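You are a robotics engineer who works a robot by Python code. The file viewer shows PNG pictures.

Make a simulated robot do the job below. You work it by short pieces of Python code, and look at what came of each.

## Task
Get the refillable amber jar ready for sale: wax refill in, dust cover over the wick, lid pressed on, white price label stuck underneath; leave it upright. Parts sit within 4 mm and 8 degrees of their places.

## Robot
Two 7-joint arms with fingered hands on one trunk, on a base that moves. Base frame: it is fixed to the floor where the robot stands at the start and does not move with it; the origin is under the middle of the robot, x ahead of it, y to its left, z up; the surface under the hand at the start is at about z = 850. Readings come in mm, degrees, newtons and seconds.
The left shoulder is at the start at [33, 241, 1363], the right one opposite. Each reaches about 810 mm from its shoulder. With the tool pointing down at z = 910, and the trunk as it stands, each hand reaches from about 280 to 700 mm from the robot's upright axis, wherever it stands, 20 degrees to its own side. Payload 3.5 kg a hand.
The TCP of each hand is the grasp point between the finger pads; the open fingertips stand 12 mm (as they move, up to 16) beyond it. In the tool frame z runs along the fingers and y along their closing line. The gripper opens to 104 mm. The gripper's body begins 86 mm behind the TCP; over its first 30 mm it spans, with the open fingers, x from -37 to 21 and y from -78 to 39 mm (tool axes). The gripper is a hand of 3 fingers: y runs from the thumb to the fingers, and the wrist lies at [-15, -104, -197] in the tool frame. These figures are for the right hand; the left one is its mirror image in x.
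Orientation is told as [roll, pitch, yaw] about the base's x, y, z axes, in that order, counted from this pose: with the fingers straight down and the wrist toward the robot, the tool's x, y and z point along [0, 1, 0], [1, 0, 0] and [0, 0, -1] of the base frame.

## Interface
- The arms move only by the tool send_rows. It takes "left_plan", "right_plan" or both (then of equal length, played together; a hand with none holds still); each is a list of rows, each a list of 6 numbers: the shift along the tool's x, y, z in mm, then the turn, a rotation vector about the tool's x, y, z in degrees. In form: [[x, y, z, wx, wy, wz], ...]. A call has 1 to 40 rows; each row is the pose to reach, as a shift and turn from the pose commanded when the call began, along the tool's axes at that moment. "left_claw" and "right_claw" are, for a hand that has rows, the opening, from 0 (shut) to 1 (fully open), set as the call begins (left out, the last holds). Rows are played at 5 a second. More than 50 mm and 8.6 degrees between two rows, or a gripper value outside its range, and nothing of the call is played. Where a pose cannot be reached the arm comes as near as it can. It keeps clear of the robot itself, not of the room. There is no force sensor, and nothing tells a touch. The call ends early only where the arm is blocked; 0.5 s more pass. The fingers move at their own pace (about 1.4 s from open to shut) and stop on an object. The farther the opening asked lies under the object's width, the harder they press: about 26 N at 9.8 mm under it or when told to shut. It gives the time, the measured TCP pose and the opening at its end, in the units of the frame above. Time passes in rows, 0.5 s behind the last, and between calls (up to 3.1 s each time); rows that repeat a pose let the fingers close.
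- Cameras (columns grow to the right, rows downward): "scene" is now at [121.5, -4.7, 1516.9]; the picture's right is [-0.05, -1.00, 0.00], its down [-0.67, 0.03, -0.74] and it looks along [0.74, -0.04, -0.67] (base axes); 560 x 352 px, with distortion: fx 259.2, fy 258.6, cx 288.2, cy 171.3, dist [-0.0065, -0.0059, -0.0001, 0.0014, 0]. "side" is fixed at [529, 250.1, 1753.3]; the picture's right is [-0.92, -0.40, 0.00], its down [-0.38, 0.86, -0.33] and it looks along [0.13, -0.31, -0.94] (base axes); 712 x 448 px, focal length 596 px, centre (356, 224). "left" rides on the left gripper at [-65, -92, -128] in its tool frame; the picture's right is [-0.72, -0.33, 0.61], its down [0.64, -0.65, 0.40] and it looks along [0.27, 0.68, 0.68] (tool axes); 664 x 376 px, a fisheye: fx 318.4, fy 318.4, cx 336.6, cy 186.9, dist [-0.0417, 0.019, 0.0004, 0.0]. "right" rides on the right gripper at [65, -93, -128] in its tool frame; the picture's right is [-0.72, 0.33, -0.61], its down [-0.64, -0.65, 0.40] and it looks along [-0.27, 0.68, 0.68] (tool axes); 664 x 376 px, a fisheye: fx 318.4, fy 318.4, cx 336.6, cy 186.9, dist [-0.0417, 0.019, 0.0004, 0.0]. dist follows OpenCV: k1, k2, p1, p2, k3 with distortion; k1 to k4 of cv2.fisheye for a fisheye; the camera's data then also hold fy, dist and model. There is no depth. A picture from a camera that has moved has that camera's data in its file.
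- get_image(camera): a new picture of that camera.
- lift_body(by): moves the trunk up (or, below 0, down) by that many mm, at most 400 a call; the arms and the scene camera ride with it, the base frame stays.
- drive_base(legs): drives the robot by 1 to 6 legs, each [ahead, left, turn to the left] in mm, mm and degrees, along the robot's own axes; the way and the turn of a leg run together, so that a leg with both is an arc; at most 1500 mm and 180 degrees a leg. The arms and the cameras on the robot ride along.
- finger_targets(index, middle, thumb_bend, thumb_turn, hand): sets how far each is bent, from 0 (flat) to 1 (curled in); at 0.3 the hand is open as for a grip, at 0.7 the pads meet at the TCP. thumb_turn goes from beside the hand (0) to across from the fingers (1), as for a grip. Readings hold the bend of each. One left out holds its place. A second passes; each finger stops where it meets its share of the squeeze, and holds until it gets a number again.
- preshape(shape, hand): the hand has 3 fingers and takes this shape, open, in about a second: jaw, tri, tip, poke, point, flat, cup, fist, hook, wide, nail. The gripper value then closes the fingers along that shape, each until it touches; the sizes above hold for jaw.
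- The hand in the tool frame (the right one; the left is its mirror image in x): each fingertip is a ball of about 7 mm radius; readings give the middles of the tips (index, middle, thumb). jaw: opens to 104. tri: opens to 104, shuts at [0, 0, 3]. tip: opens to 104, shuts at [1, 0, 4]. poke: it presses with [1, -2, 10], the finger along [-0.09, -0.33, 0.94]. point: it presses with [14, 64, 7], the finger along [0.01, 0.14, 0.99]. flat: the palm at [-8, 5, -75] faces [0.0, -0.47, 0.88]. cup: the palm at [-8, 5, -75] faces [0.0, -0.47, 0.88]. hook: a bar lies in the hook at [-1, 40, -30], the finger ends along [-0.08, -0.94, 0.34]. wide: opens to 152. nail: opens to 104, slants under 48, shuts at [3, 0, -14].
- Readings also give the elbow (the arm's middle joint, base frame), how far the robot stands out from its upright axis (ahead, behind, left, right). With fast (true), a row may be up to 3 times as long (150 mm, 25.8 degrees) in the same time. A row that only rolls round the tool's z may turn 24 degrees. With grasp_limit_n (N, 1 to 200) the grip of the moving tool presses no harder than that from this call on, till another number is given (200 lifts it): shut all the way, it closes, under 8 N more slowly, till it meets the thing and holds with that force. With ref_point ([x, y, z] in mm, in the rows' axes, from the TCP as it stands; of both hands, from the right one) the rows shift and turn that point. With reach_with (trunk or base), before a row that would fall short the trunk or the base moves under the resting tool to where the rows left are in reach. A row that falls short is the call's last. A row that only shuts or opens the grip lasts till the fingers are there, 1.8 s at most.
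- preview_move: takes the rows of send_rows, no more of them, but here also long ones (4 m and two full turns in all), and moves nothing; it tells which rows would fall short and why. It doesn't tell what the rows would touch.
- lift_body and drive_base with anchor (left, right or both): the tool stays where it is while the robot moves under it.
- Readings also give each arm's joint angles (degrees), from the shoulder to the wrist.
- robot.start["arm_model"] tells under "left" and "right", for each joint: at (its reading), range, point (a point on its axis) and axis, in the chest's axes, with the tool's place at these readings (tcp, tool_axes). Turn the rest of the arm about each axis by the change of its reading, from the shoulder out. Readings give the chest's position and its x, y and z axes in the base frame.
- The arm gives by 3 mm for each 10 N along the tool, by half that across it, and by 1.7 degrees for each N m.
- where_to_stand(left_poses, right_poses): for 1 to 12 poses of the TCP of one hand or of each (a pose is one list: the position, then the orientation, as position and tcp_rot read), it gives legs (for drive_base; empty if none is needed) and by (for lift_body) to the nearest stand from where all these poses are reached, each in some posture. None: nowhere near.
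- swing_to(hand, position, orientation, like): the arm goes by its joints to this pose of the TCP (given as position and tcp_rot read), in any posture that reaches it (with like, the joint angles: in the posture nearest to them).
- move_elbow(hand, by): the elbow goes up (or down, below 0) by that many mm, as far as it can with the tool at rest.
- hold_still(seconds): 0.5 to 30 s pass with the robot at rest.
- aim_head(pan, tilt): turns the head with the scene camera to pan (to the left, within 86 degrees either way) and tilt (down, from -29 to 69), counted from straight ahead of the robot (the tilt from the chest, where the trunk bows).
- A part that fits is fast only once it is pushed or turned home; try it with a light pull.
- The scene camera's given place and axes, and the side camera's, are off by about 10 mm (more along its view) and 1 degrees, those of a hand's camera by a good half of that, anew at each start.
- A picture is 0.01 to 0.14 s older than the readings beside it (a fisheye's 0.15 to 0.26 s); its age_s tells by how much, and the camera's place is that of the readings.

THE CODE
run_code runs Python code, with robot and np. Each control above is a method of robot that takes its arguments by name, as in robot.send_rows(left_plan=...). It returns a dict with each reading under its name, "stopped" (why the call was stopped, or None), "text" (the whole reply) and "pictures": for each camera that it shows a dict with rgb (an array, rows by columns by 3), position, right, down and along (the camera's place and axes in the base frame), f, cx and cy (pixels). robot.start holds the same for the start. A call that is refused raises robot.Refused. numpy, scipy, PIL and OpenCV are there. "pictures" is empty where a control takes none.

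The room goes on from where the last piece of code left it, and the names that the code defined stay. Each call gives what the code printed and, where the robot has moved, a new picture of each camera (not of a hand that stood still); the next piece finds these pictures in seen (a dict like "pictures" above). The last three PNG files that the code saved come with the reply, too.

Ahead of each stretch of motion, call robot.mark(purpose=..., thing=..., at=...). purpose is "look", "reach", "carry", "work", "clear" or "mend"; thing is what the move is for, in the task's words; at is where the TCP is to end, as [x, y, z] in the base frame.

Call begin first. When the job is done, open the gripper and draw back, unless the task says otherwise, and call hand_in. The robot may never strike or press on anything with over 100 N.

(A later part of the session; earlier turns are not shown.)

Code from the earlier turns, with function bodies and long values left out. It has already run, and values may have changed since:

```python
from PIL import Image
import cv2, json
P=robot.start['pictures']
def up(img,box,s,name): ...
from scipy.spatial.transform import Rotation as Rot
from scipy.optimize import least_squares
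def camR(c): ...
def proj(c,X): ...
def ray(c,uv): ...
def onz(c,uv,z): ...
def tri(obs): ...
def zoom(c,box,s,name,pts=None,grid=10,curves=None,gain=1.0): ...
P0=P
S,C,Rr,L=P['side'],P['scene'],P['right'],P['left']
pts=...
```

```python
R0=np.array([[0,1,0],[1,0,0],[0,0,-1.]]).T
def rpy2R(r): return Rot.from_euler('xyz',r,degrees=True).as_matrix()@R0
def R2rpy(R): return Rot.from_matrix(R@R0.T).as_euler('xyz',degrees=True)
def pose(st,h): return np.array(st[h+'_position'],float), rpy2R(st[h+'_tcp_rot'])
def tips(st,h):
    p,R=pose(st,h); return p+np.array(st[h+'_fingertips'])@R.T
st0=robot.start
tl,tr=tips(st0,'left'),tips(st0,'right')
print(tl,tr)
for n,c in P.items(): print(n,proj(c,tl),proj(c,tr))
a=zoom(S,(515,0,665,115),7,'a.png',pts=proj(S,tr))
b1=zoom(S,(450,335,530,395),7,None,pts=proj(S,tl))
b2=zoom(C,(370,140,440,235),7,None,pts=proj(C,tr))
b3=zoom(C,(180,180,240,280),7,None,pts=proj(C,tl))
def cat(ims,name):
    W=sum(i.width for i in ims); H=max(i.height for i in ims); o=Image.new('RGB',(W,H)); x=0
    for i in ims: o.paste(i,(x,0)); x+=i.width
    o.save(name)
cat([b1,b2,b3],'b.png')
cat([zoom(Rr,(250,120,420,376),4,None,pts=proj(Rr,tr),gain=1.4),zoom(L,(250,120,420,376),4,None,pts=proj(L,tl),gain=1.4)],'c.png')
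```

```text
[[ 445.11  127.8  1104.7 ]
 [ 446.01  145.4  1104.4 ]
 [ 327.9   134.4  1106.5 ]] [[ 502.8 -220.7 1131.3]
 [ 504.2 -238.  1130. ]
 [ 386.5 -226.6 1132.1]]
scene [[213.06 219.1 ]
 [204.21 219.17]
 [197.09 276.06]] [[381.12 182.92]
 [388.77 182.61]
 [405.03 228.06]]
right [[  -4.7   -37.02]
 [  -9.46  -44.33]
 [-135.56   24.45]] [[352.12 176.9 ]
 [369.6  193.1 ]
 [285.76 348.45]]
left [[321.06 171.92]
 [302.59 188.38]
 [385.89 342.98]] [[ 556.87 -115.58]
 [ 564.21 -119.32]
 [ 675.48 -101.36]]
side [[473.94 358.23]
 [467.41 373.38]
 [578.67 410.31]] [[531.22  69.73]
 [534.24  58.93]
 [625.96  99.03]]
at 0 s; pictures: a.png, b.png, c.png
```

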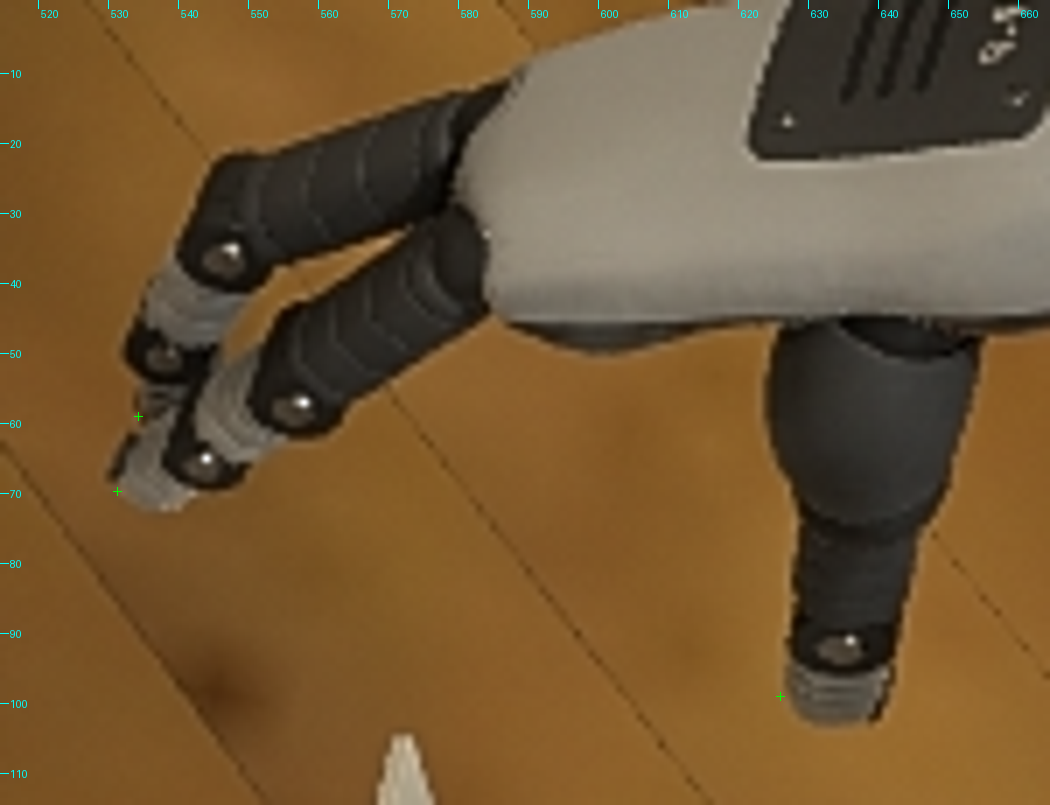

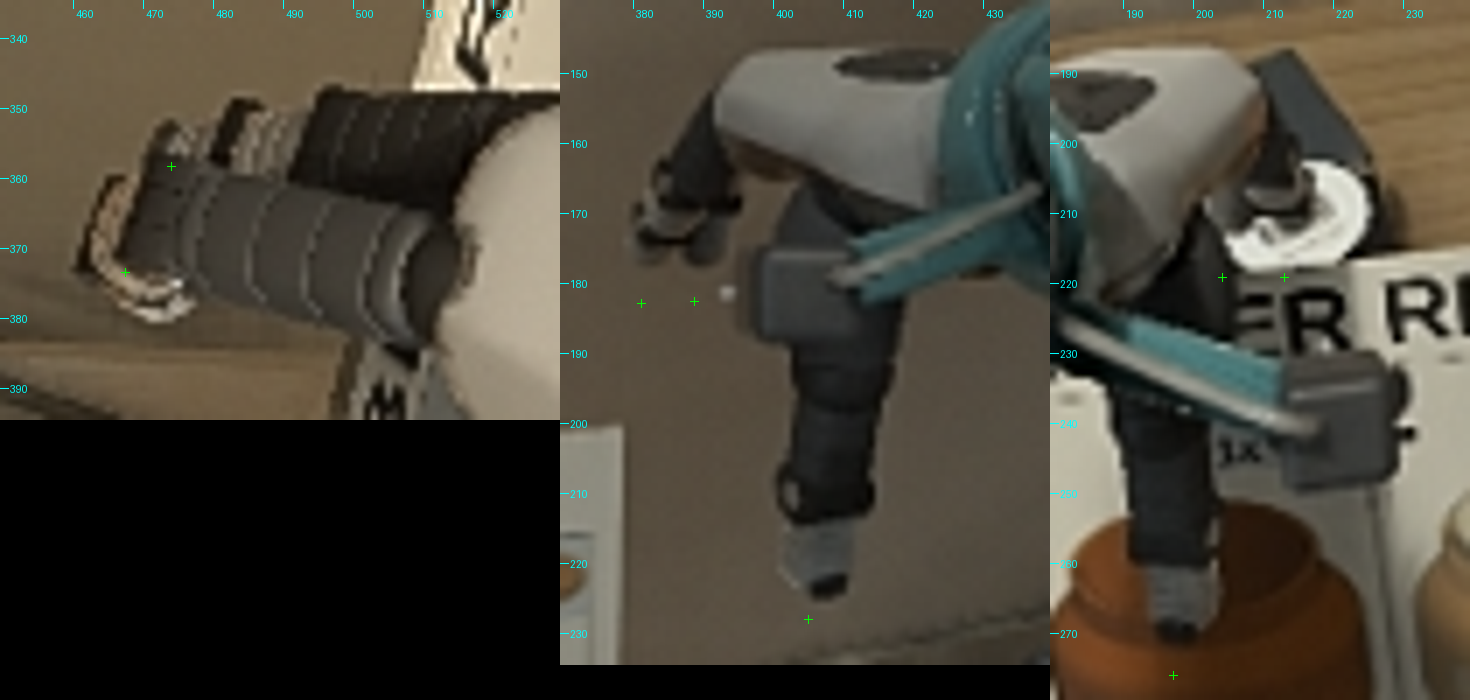

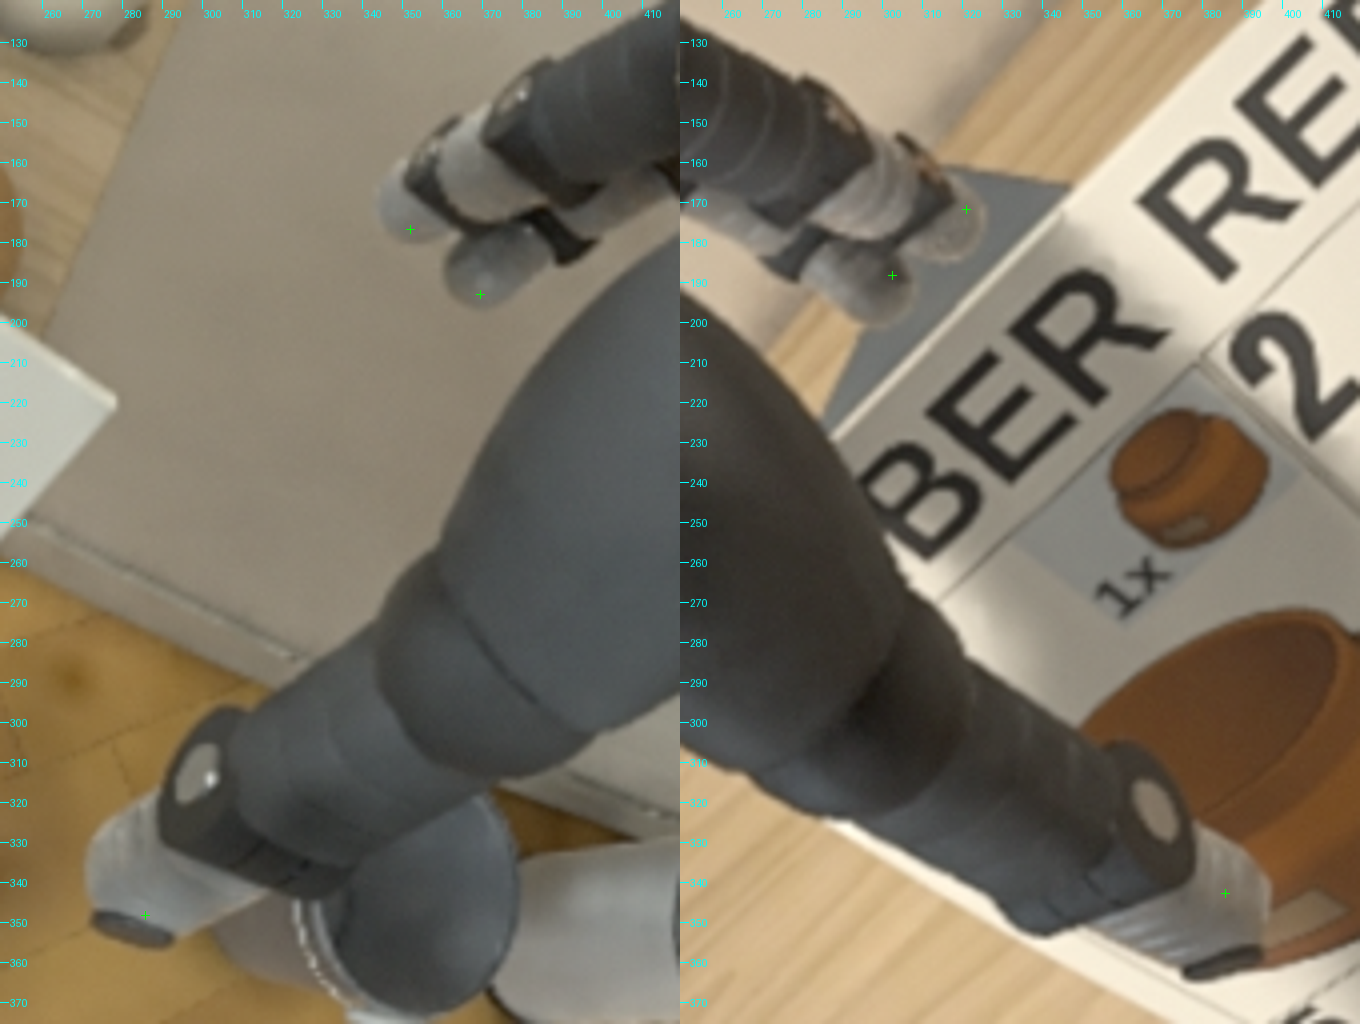

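```python
CAMS=['scene','side','right','left']
DEL={k:np.zeros(6) for k in CAMS}
def corr(c,name,d=None):
    d=DEL[name] if d is None else d
    R=camR(c); Rn=Rot.from_rotvec(np.radians(d[3:])).as_matrix()@R
    o=dict(c); o['position']=np.array(c['position'])+R.T@d[:3]; o['right'],o['down'],o['along']=Rn; return o
VIEWS={}
def addviews(pics,tag):
    for k,c in pics.items():
        if k in CAMS: VIEWS[k+tag]=(k,c)
addviews(P0,'0')
def V(n): return corr(VIEWS[n][1],VIEWS[n][0])
KNOWN=[] # (view,X,uv,sig)
KNOWN+=[('side0',tr[0],(537,67),1.5),('side0',tr[2],(633.5,97),1.5),('side0',tl[0],(476.5,357),2.5),
('scene0',tr[0],(382.5,174),1),('scene0',tr[1],(390.5,174),1),('scene0',tr[2],(406,220.5),1),('scene0',tl[2],(198,267),1),
('right0',tr[0],(352.5,171),2),('right0',tr[1],(370,187),2),('right0',tr[2],(285,341),3),
('left0',tl[0],(316,175.5),2),('left0',tl[1],(298,191.5),2),('left0',tl[2],(384,347),3)]
PTS={
'wickbase':[('side0',(317.6,139)),('scene0',(315,170)),('right0',(272.2,99)),('left0',(439.4,22.3))],
'wicktop':[('side0',(317.3,134)),('scene0',(315,166.5)),('right0',(276.8,93.5)),('left0',(436,16.7))],
'tablefar':[('side0',(281,108.5)),('right0',(301,109))],
'cardTR':[('side0',(572.5,104.5)),('scene0',(378.3,200.3)),('right0',(278.3,220))],
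'cardBR':[('side0',(610,216)),('scene0',(376,324))],
'tablenear':[('side0',(638,184)),('scene0',(411.5,338))],
'label':[('side0',(339.5,369.3)),('right0',(79,23.7))],
'dispBR':[('side0',(268,352.5)),('scene0',(213.7,186.5))],
'dispFR':[('side0',(323.5,342)),('right0',(104.5,23.5))],
'arrow2':[('side0',(545.3,338)),('scene0',(253.5,267)),('left0',(508.5,234))],
'arrow3':[('side0',(560.5,256)),('scene0',(302.5,255.5)),('left0',(585,123)),('right0',(39,184.5))],
'arrow4':[('side0',(578,187.5)),('scene0',(350,249.5)),('left0',(637,48)),('right0',(135.3,268))],
'x23':[('scene0',(280.3,283.6)),('left0',(574.6,221))],
'x12':[('scene0',(231.6,290)),('left0',(487.5,309.5))],
'top12':[('left0',(379.5,210))],
'wickc2':[('scene0',(251.4,250.3)),('left0',(481.5,199.3)),('side0',(538.7,328.3))],
}
del PTS['top12']
ONTABLE=['tablefar','tablenear']
CIRC={} # name: dict(x=[cx,cy,z,r], obs=[(view,uv array)])
TZ=[850.]
EXTRA=[]
def circ_res(c,uv,x):
    # px distance approx of points uv to the projected horizontal circle
    X=onz(c,uv,x[2]); a=np.arctan2(X[:,1]-x[1],X[:,0]-x[0])
    f=lambda a:proj(c,np.stack([x[0]+x[3]*np.cos(a),x[1]+x[3]*np.sin(a),np.full_like(a,x[2])],1))
    p=f(a); t=f(a+.01)-f(a-.01); t/=np.linalg.norm(t,axis=1)[:,None]
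    return (uv-p)[:,0]*t[:,1]-(uv-p)[:,1]*t[:,0]
XP={}
def BA(verbose=True):
    pn=list(PTS); cn=list(CIRC)
    x0=np.concatenate([DEL[k] for k in CAMS]+[TZ]+[XP.get(k,None) if k in XP else tri([(V(v),uv) for v,uv in PTS[k]])[0] for k in pn]+[CIRC[k]['x'] for k in cn])
    def unpack(x):
        D={k:x[6*i:6*i+6] for i,k in enumerate(CAMS)}; tz=x[24]
        X={k:x[25+3*i:28+3*i] for i,k in enumerate(pn)}; o=25+3*len(pn)
        Cc={k:x[o+4*i:o+4*i+4] for i,k in enumerate(cn)}
        return D,tz,X,Cc
    def res(x,det=False):
        D,tz,X,Cc=unpack(x); r=[]; info={}
        cams={n:corr(c,k,D[k]) for n,(k,c) in VIEWS.items()}
        for k in CAMS:
            s=np.array([6,6,10,.7,.7,.7])*(0.6 if k in('left','right') else 1); r.append(D[k]/s)
        r.append([(tz-850)/6])
        for v,Xk,uv,sg in KNOWN:
            e=(proj(cams[v],Xk)[0]-uv); r.append(e/sg); info.setdefault('known '+v,[]).append(e.round(1).tolist())
        for k in pn:
            for v,uv in PTS[k]:
                e=(proj(cams[v],X[k])[0]-uv); r.append(e/0.7); info.setdefault(k,[]).append(e.round(1).tolist())
            if k in ONTABLE: r.append([(X[k][2]-tz)/1.0])
        for k in cn:
            for v,uv in CIRC[k]['obs']:
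                e=circ_res(cams[v],uv,Cc[k]); r.append(e/0.5*np.sqrt(min(1,8/len(e)))); info.setdefault('c '+k,[]).append((v,round(float(np.sqrt(np.mean(e**2))),2)))
        for f in EXTRA: r.append(np.atleast_1d(f(tz,X,Cc)))
        return info if det else np.concatenate(r)
    s=least_squares(res,x0,loss='soft_l1',f_scale=2,x_scale='jac')
    D,tz,X,Cc=unpack(s.x); cov=np.linalg.pinv(s.jac.T@s.jac); sd=unpack(np.sqrt(np.diag(cov)))
    DEL.update(D); TZ[0]=tz; XP.update(X)
    for k in cn: CIRC[k]['x']=Cc[k]
    if verbose:
        info=res(s.x,True)
        for k in CAMS: print(k,D[k],sd[0][k])
        print('tz',tz,sd[1])
        for k in pn: print(k,X[k],sd[2][k],info[k])
        for k in cn: print(k,Cc[k],sd[3][k],info['c '+k])
        for k in info:
            if k.startswith('known'): print(k,info[k])
BA()
```

```text
scene [-1.44  4.1   1.62  1.43  0.06  0.23] [2.96 2.96 1.87 0.31 0.28 0.22]
side [-0.54 -2.38  6.5   0.33  0.32  0.1 ] [4.01 3.68 3.17 0.27 0.32 0.2 ]
right [ 0.02  3.41 -3.41  0.02  0.17  0.12] [1.11 1.18 1.47 0.25 0.26 0.26]
left [ 0.86 -2.6   0.5   0.03 -0.47  0.07] [1.19 1.13 1.5  0.24 0.28 0.23]
tz 848.6624206907344 3.8617607525835282
wickbase [ 767.53 -127.05  902.52] [3.15 1.71 3.34] [[0.1, 0.0], [-0.0, -0.2], [0.3, -0.2], [0.1, 0.4]]
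wicktop [ 767.28 -127.17  918.13] [3.07 1.67 3.17] [[-0.0, 0.4], [0.4, 0.0], [0.2, 0.0], [-0.0, -0.1]]
tablefar [ 865.17 -178.26  848.77] [4.11 2.39 3.88] [[-0.1, -0.1], [-0.2, 0.1]]
cardTR [ 446.85 -198.7  1115.95] [1.09 0.94 1.62] [[0.0, -0.1], [-0.1, -0.0], [-0.0, 0.0]]
cardBR [ 297.91 -212.09  855.72] [1.65 2.42 4.77] [[0.0, -0.2], [-0.2, 0.1]]
tablenear [ 269.26 -287.19  848.52] [1.79 2.56 3.94] [[0.2, 0.4], [0.4, -0.5]]
label [587.76 183.74 922.45] [2.26 1.71 3.79] [[-0.1, -0.1], [-0.1, 0.0]]
dispBR [686.49 202.89 920.16] [3.   1.85 5.31] [[0.0, 0.0], [0.0, -0.0]]
dispFR [623.1  159.22 921.04] [2.4  1.66 3.74] [[-0.1, -0.1], [-0.1, 0.0]]
arrow2 [ 367.42   54.6  1014.29] [1.12 0.9  2.4 ] [[0.1, -0.4], [-0.2, 0.6], [-0.2, -0.0]]
arrow3 [ 383.94  -46.33 1025.65] [1.01 0.99 1.89] [[-0.1, 0.9], [0.4, -0.3], [-0.1, -0.3], [-0.1, 0.3]]
arrow4 [ 391.96 -146.61 1024.99] [0.99 0.99 2.  ] [[-0.4, -0.2], [0.7, 0.3], [0.3, 0.0], [-0.2, -0.3]]
x23 [348.66   1.75 976.27] [1.72 1.42 5.46] [[-0.1, 0.2], [-0.0, -0.1]]
x12 [338.18 100.72 981.  ] [2.   1.5  7.62] [[-0.5, 0.1], [0.1, -0.1]]
wickc2 [ 385.83   56.32 1049.52] [1.13 0.84 2.01] [[-0.2, 0.0], [-0.0, 0.1], [0.0, -0.3]]
known side0 [[0.5, -0.3], [0.0, -0.6], [2.2, 1.6]]
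known scene0 [[-0.2, 0.9], [-0.5, 0.6], [-0.2, -0.8], [0.4, -0.8]]
known right0 [[0.3, 0.8], [0.0, 1.0], [1.9, -2.3]]
known left0 [[1.1, 0.2], [0.7, 0.5], [-2.7, 1.2]]
at 0 s; pictures: none, as the robot has not moved
```

```python
from scipy.ndimage import map_coordinates, gaussian_filter
def cpts(x,n=72,a0=0,a1=360):
    a=np.radians(np.linspace(a0,a1,n,endpoint=False)); return np.stack([x[0]+x[3]*np.cos(a),x[1]+x[3]*np.sin(a),np.full(n,x[2])],1)
def edges(c,x,a0=0,a1=360,n=48,w=3,sign=0,minc=6):
    img=gaussian_filter(c['rgb'].astype(float),(0.6,0.6,0))
    X=cpts(x,n,a0,a1); p=proj(c,X)
    a=np.radians(np.linspace(a0,a1,n,endpoint=False))
    t=proj(c,X+np.stack([-np.sin(a),np.cos(a),0*a],1)*.5)-p; t/=np.linalg.norm(t,axis=1)[:,None]
    nr=np.stack([t[:,1],-t[:,0]],1); pc=proj(c,[x[0],x[1],x[2]])[0]
    nr*=np.sign(((p-pc)*nr).sum(1))[:,None]
    s=np.arange(-w,w+.01,.1); out=[]
    for pi,ni in zip(p,nr):
        q=pi+s[:,None]*ni
        if q[:,0].min()<1 or q[:,1].min()<1 or q[:,0].max()>img.shape[1]-2 or q[:,1].max()>img.shape[0]-2: continue
        v=np.stack([map_coordinates(img[...,k],[q[:,1],q[:,0]],order=3,prefilter=False) for k in range(3)],1)
        g=np.gradient(v,axis=0)*10
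        m=np.linalg.norm(g,axis=1) if sign==0 else sign*g.sum(1)/1.7
        i=np.argmax(m)
        if 0<i<len(s)-1 and m[i]>minc: out.append(q[i])
    return np.array(out)
def fitc(obs,x0,fixz=None,fixr=None):
    x0=np.array(x0,float)
    def f(x):
        r=[circ_res(c,uv,x) for c,uv in obs]
        if fixz is not None: r.append([(x[2]-fixz)*100])
        if fixr is not None: r.append([(x[3]-fixr)*100])
        return np.concatenate(r)
    s=least_squares(f,x0,loss='soft_l1',f_scale=.4); return s.x,np.sqrt(np.mean(s.fun**2))
rim=tri([(V('side0'),(321.3,216.3)),(V('scene0'),(278.7,177.2)),(V('right0'),(204.5,53.5)),(V('left0'),(398.8,65.5))]);print(rim)
G={'wax':[767.5,-127,902.5,39],'rim':[*rim[0],46],'lid':[*onz(V('side0'),(408.5,172),862)[0],47],'cover':[*onz(V('side0'),(393.8,303),850)[0],39],'lab':[*XP['label'],30]}
for k,vs in dict(wax=['side0','scene0','right0','left0'],lab=['side0','right0'],cover=['side0']).items():
    x=G[k]
    for w in (4,2):
        obs=[(v,edges(V(v),x,w=w,sign=-1 if k!='cover' else 0)) for v in vs]
        x,e=fitc([(V(v),u) for v,u in obs],x,fixz=850 if k=='cover' else None)
    print(k,x,e); G[k]=x
    if k!='cover': CIRC[k]=dict(x=x,obs=obs)
cv=lambda v:[proj(V(v),cpts(G[k])) for k in G]
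zoom(V('side0'),(270,100,450,400),4,'a.png',curves=cv('side0'))
cat([zoom(V('right0'),(140,20,310,200),5,None,curves=cv('right0')),zoom(V('left0'),(360,0,480,120),5,None,curves=cv('left0'))],'b.png')
print(G)
```

```text
(array([700.57,  -1.23, 938.06]), [[-0.2, -0.4], [-0.1, 0.1], [-0.4, -0.1], [0.2, -0.1]])
wax [ 766.58 -126.95  903.38   41.5 ] 0.17613681842365353
lab [587.55 183.51 923.4   29.23] 0.21294420508308262
cover [557.68  55.24 850.    41.31] 0.14273885122433821
{'wax': array([ 766.58, -126.95,  903.38,   41.5 ]), 'rim': [np.float64(700.5659140132653), np.float64(-1.2285122343240769), np.float64(938.0590974497866), 46], 'lid': [np.float64(618.8067121205378), np.float64(-150.40341121571183), np.float64(862.0), 47], 'cover': array([557.68,  55.24, 850.  ,  41.31]), 'lab': array([587.55, 183.51, 923.4 ,  29.23])}
at 0 s; pictures: a.png, b.png
```

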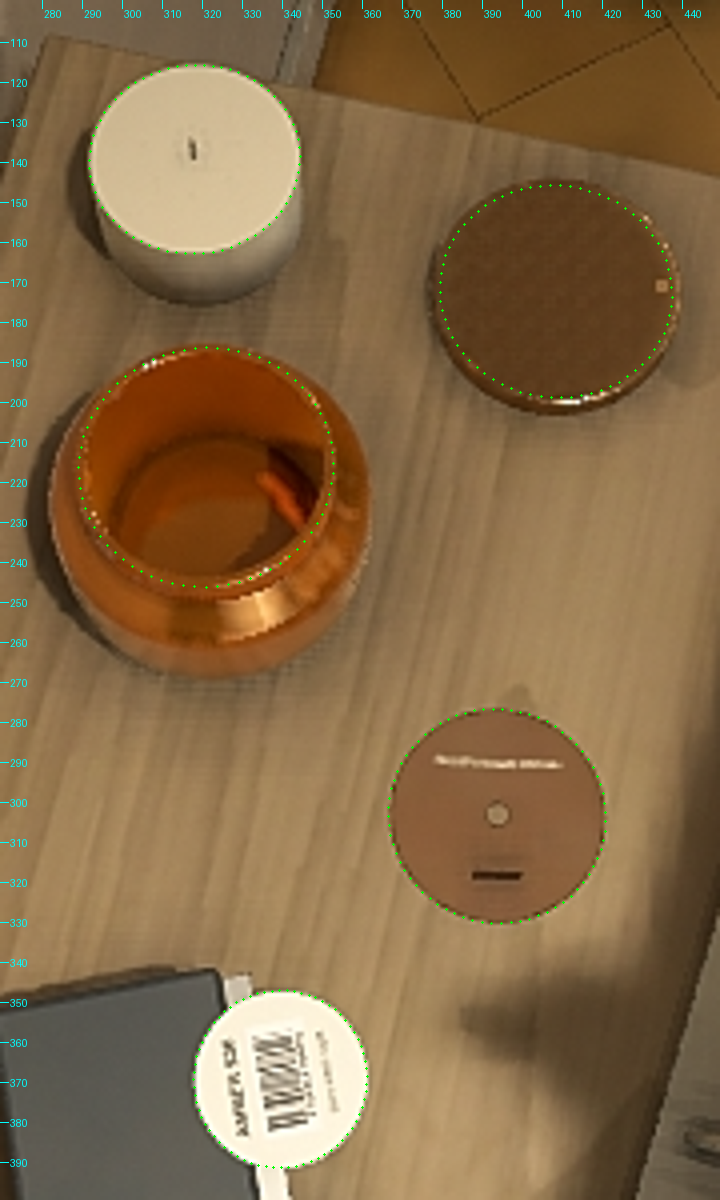

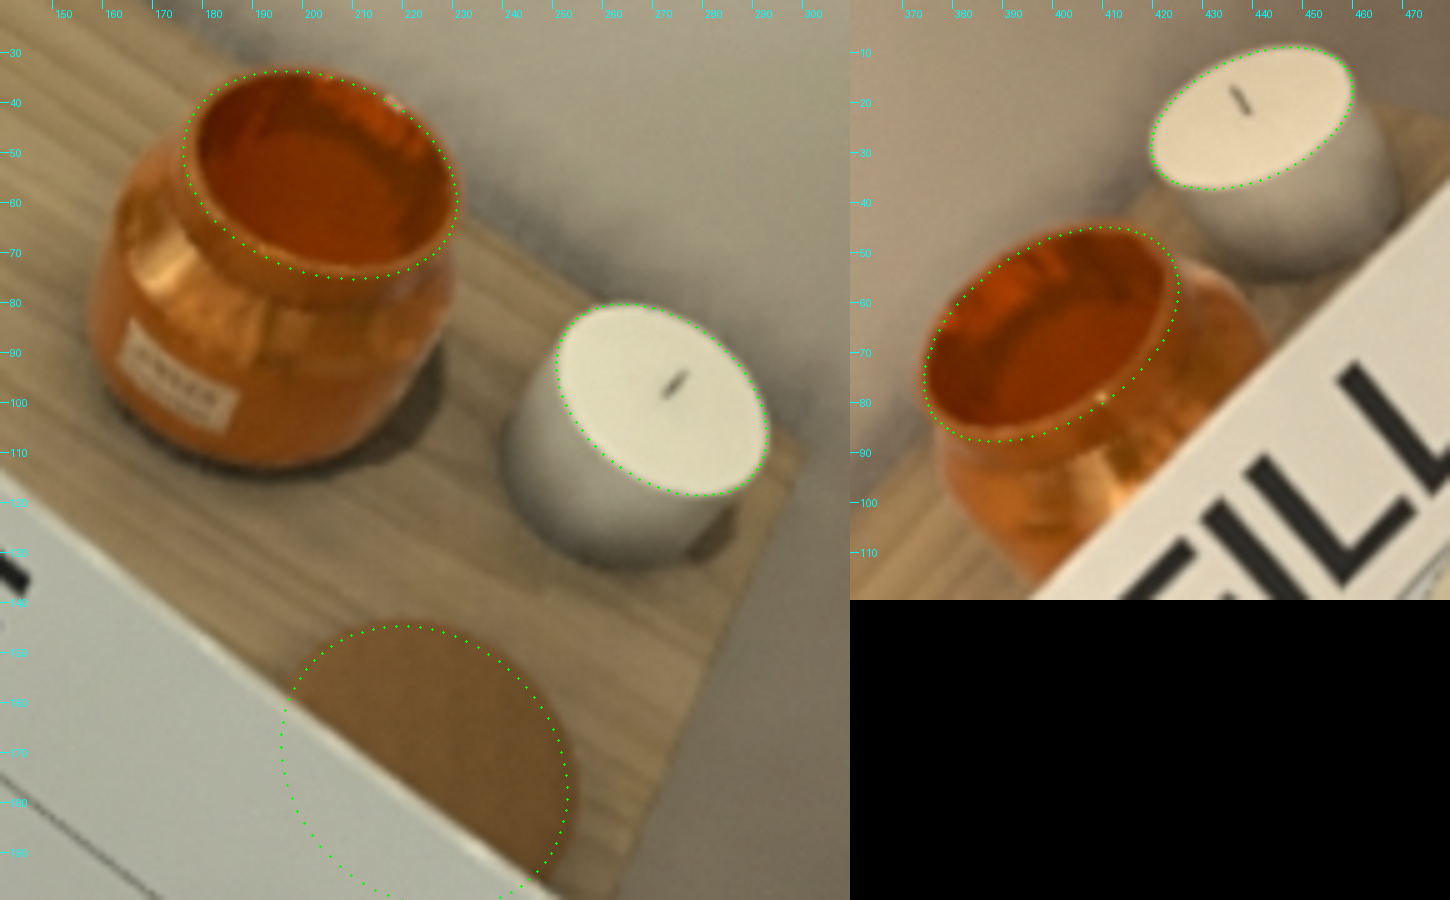

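```python
zoom(V('side0'),(340,0,560,140),5,'a.png')
zoom(V('right0'),(180,230,600,376),3,'b.png',grid=20,gain=1.3)
zoom(V('scene0'),(370,180,560,352),6,'c.png',gain=1.3)
O=XP['tablenear'].copy(); U=XP['tablefar']-O; U[2]=0; U/=np.linalg.norm(U); W=np.array([-U[1],U[0],0])
def uv_(X): X=np.atleast_2d(X); return np.stack([(X-O)@U,(X-O)@W,X[:,2]],1)
def xy_(u,v,z): return np.array([*(O+u*U+v*W)[:2],z])
print(np.degrees(np.arctan2(U[1],U[0])))
for k,x in G.items(): print(k,uv_(np.array(x[:3])))
print('base',uv_(onz(V('side0'),[(492,181.5),(417,439)],853)),'edge',uv_(onz(V('side0'),[(622,380),(171,447)],850)))
print('cardtop',uv_(onz(V('side0'),[(572.5,104.5),(484,447)],1116)),uv_(onz(V('scene0'),[(165,240),(378.3,200.3)],1116)))
print('robot',uv_(np.array([4,1,0])))
for poses in ([[766,-127,890,0,0,0],[700,0,950,0,0,0],[557,55,865,0,0,0]],[[766,-127,890,0,0,90],[700,0,950,0,0,90],[557,55,865,0,0,90]]):
    r=robot.where_to_stand(right_poses=poses); print(r['text'] if isinstance(r,dict) else r)
```

```text
10.359130264556628
wax [[518.03  68.2  903.38]]
rim [[475.7  203.74 938.06]]
lid [[368.45  71.7  862.  ]]
cover [[345.3  284.98 850.  ]]
lab [[397.74 405.79 923.4 ]]
base [[233.    52.48 853.  ]
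 [271.88 467.52 853.  ]] edge [[ -2.45 317.98 850.  ]
 [607.03 559.49 850.  ]]
cardtop [[ 190.62   55.25 1116.  ]
 [ 229.85  462.21 1116.  ]] [[ 190.42  459.61 1116.  ]
 [ 190.44   54.92 1116.  ]]
robot [[-209.11  331.19    0.  ]]
legs: [[75.0, 0.0, 0.0], [0.0, 0.0, 15.0]]
by: -200.0
legs: [[75.0, 0.0, 0.0], [0.0, 0.0, 30.0]]
by: -200.0
at 0 s; pictures: scene, side, a.png, b.png, c.png
```

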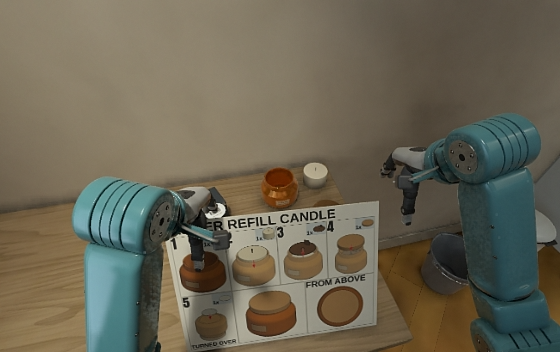

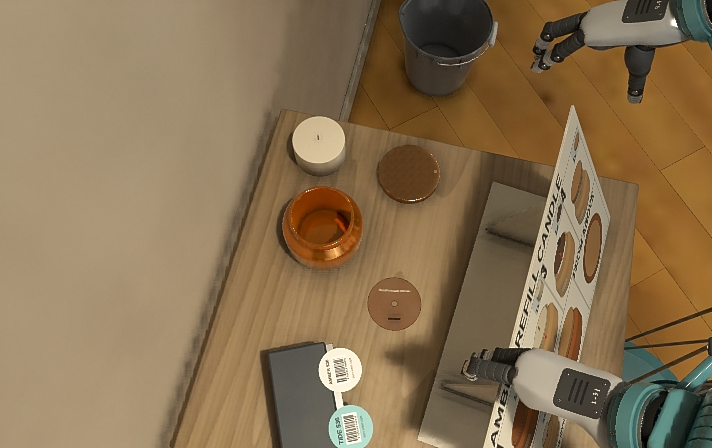

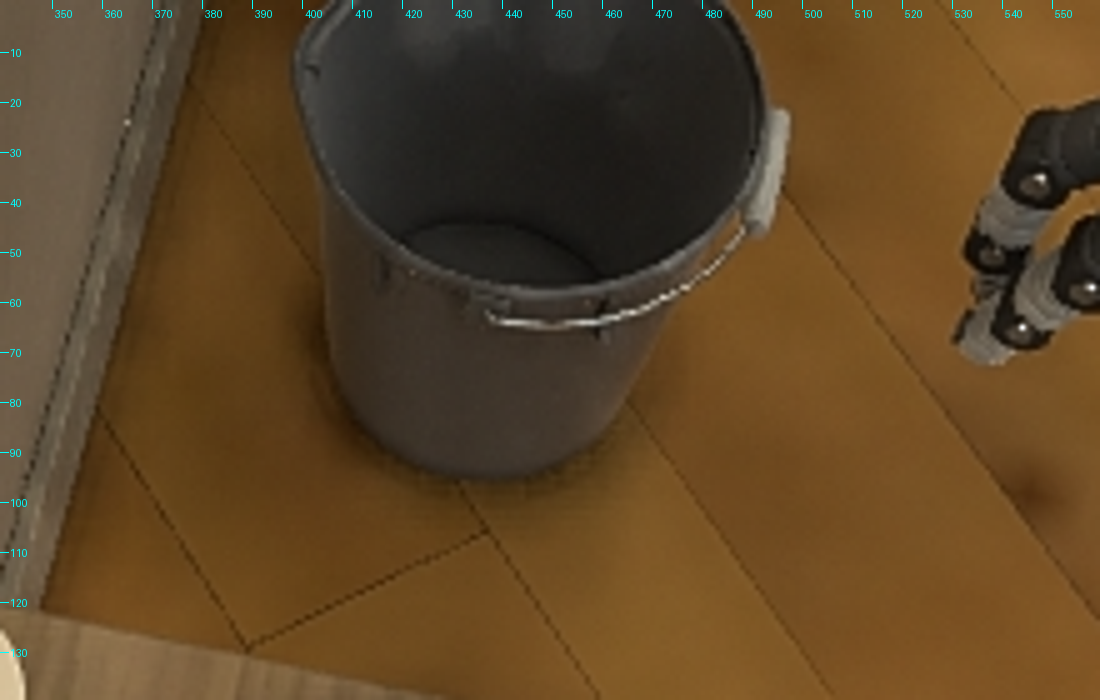

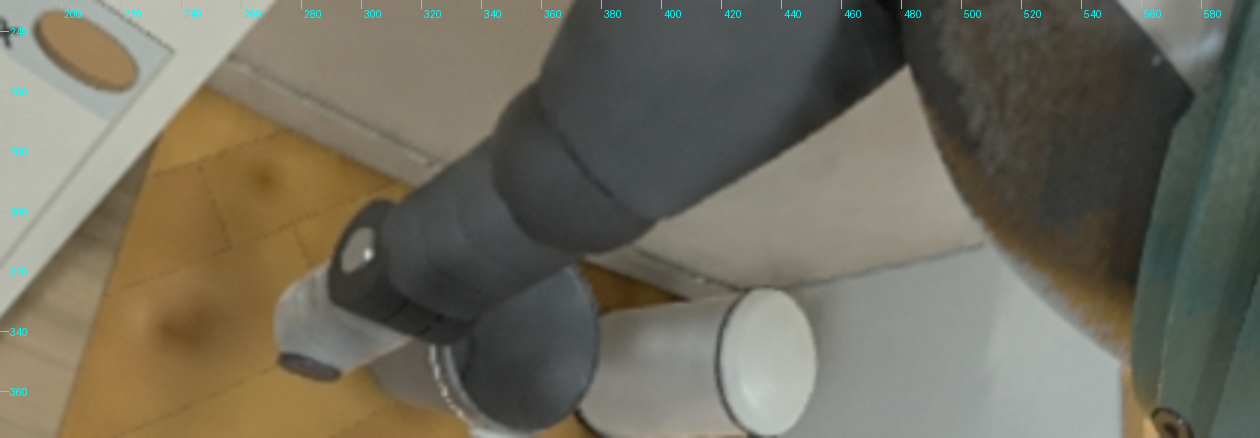

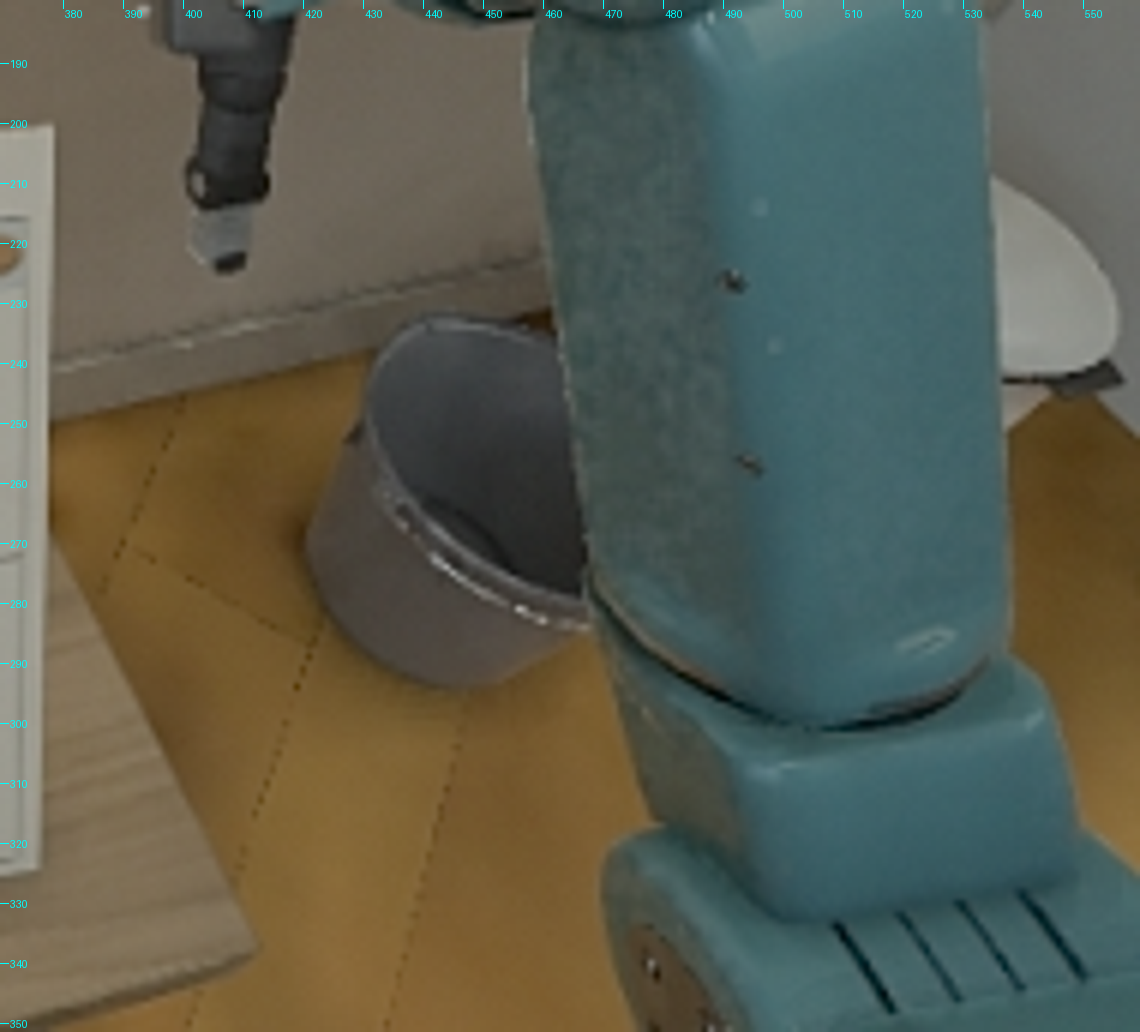

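```python
s_,c_,r_=V('side0'),V('scene0'),V('right0')
print('bucket base side',uv_(onz(s_,[(437,95),(405,70),(465,78)],0)))
print('bucket base scene',uv_(onz(c_,[(445,294),(420.5,270)],0)))
for z in (200,250,300):
    print(z,uv_(onz(s_,[(398,12),(445,58),(493,22)],z)).tolist(),uv_(onz(c_,[(441,232),(430,248),(465,280)],z)).tolist())
print('skirting',uv_(onz(s_,[(348,121),(380,0)],0)),uv_(onz(c_,[(378,250),(430,237)],0)))
print('bin',uv_(onz(r_,[(371,366),(380,375)],0)),uv_(onz(r_,[(435,350)],450)),uv_(onz(c_,[(540,228)],450)))
print('white thing',uv_(onz(c_,[(550,245),(559,252)],0)))
print('base rim',onz(s_,[(624,343),(660,358),(677,378)],250),onz(s_,[(624,343),(660,358),(677,378)],100))
zoom(V('side0'),(600,290,712,448),6,'a.png')
```

```text
bucket base side [[ 348.21 -621.6     0.  ]
 [ 472.92 -692.2    -0.  ]
 [ 268.59 -708.46    0.  ]]
bucket base scene [[ 272.61 -695.14    0.  ]
 [ 431.32 -642.1     0.  ]]
200 [[524.7725259817055, -760.3324047349807, 200.0], [349.8570595122659, -628.0873000685036, 200.0], [229.24184338744766, -791.8989989289882, 200.0]] [[542.8277751845337, -772.3453583585408, 200.0], [464.38744822640194, -644.2789535904718, 200.0], [261.468100443571, -708.5135776245645, 200.0]]
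250 [[519.2458997607049, -720.3454278790844, 250.0], [349.9802398759505, -592.37186808064, 250.0], [233.26092075801196, -750.8924144001219, 250.0]] [[518.5069978841763, -731.2660010720608, 250.0], [443.05426680318647, -608.0773253717161, 250.0], [247.86360948274884, -669.8654132250451, 250.0]]
300 [[513.7192735397041, -680.3584510231881, 300.0], [350.10342023963506, -556.6564360927763, 300.0], [237.27999812857615, -709.8858298712554, 300.0]] [[494.18622058381885, -690.1866437855809, 300.0], [421.721085379971, -571.8756971529606, 300.0], [234.25911852192664, -631.2172488255256, 300.0]]
skirting [[ 615.07 -456.82    0.  ]
 [ 620.37 -956.04   -0.  ]] [[ 612.88 -453.58    0.  ]
 [ 622.42 -839.25    0.  ]]
bin [[  334.29 -1078.62     0.  ]
 [  295.88 -1156.58     0.  ]] [[  382.85 -1013.92   450.  ]] [[  329.12 -1057.55   450.  ]]
white thing [[  384.62 -1579.71     0.  ]
 [  329.23 -1590.41     0.  ]]
base rim [[  14.48 -211.31  250.  ]
 [ -76.23 -211.54  250.  ]
 [-126.06 -181.34  250.  ]] [[ -37.26 -257.13  100.  ]
 [-137.06 -257.39  100.  ]
 [-191.88 -224.16  100.  ]]
at 0 s; pictures: a.png
```

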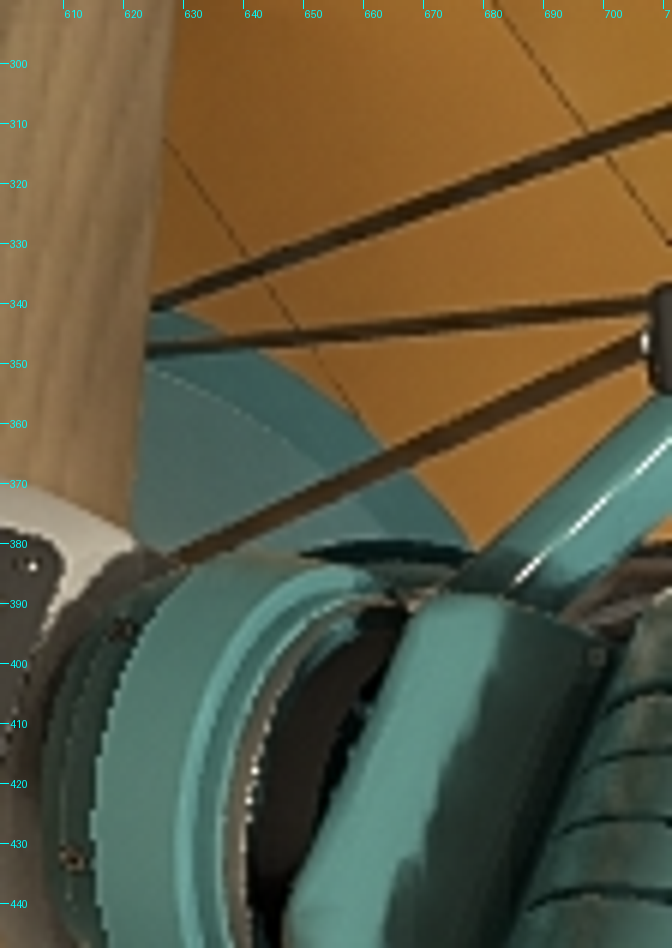

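```python
cp=np.array([XP[k] for k in ['cardTR','cardBR','arrow2','arrow3','arrow4','x23','x12','wickc2']])
m=cp.mean(0); n=np.linalg.svd(cp-m)[2][2]; n*=np.sign(n[2]); print(n,(cp-m)@n)
ex=np.cross([0,0,1],n); ex/=np.linalg.norm(ex); ex*=-np.sign(ex[1]); ey=np.cross(n,ex); ey*=np.sign(ey[2])
def rect(c,x0,x1,y0,y1,s):
    xs=np.arange(x0,x1,1/s); ys=np.arange(y1,y0,-1/s); XX,YY=np.meshgrid(xs,ys)
    X=m+XX.reshape(-1,1)*ex+YY.reshape(-1,1)*ey; p=proj(c,X).astype(np.float32)
    return Image.fromarray(cv2.remap(c['rgb'],p[:,0].reshape(XX.shape),p[:,1].reshape(XX.shape),cv2.INTER_CUBIC))
rect(V('left0'),-200,90,-150,130,4).save('a.png')
rect(V('right0'),-60,180,-150,130,4).save('b.png')
cur=[proj(s_,cpts([700.5,-1.2,z,r],60)) for z,r in ((938,44),(857,44),(850,48),(905,58),(865,58))]
cat([zoom(s_,(275,178,370,275),8,None),zoom(s_,(275,178,370,275),8,None,curves=cur)],'c.png')
```

```text
[-0.86 -0.08  0.5 ] [ 1.78  0.34 -1.74 -1.96 -0.95 -0.35  2.91 -0.04]
at 0 s; pictures: a.png, b.png, c.png
```

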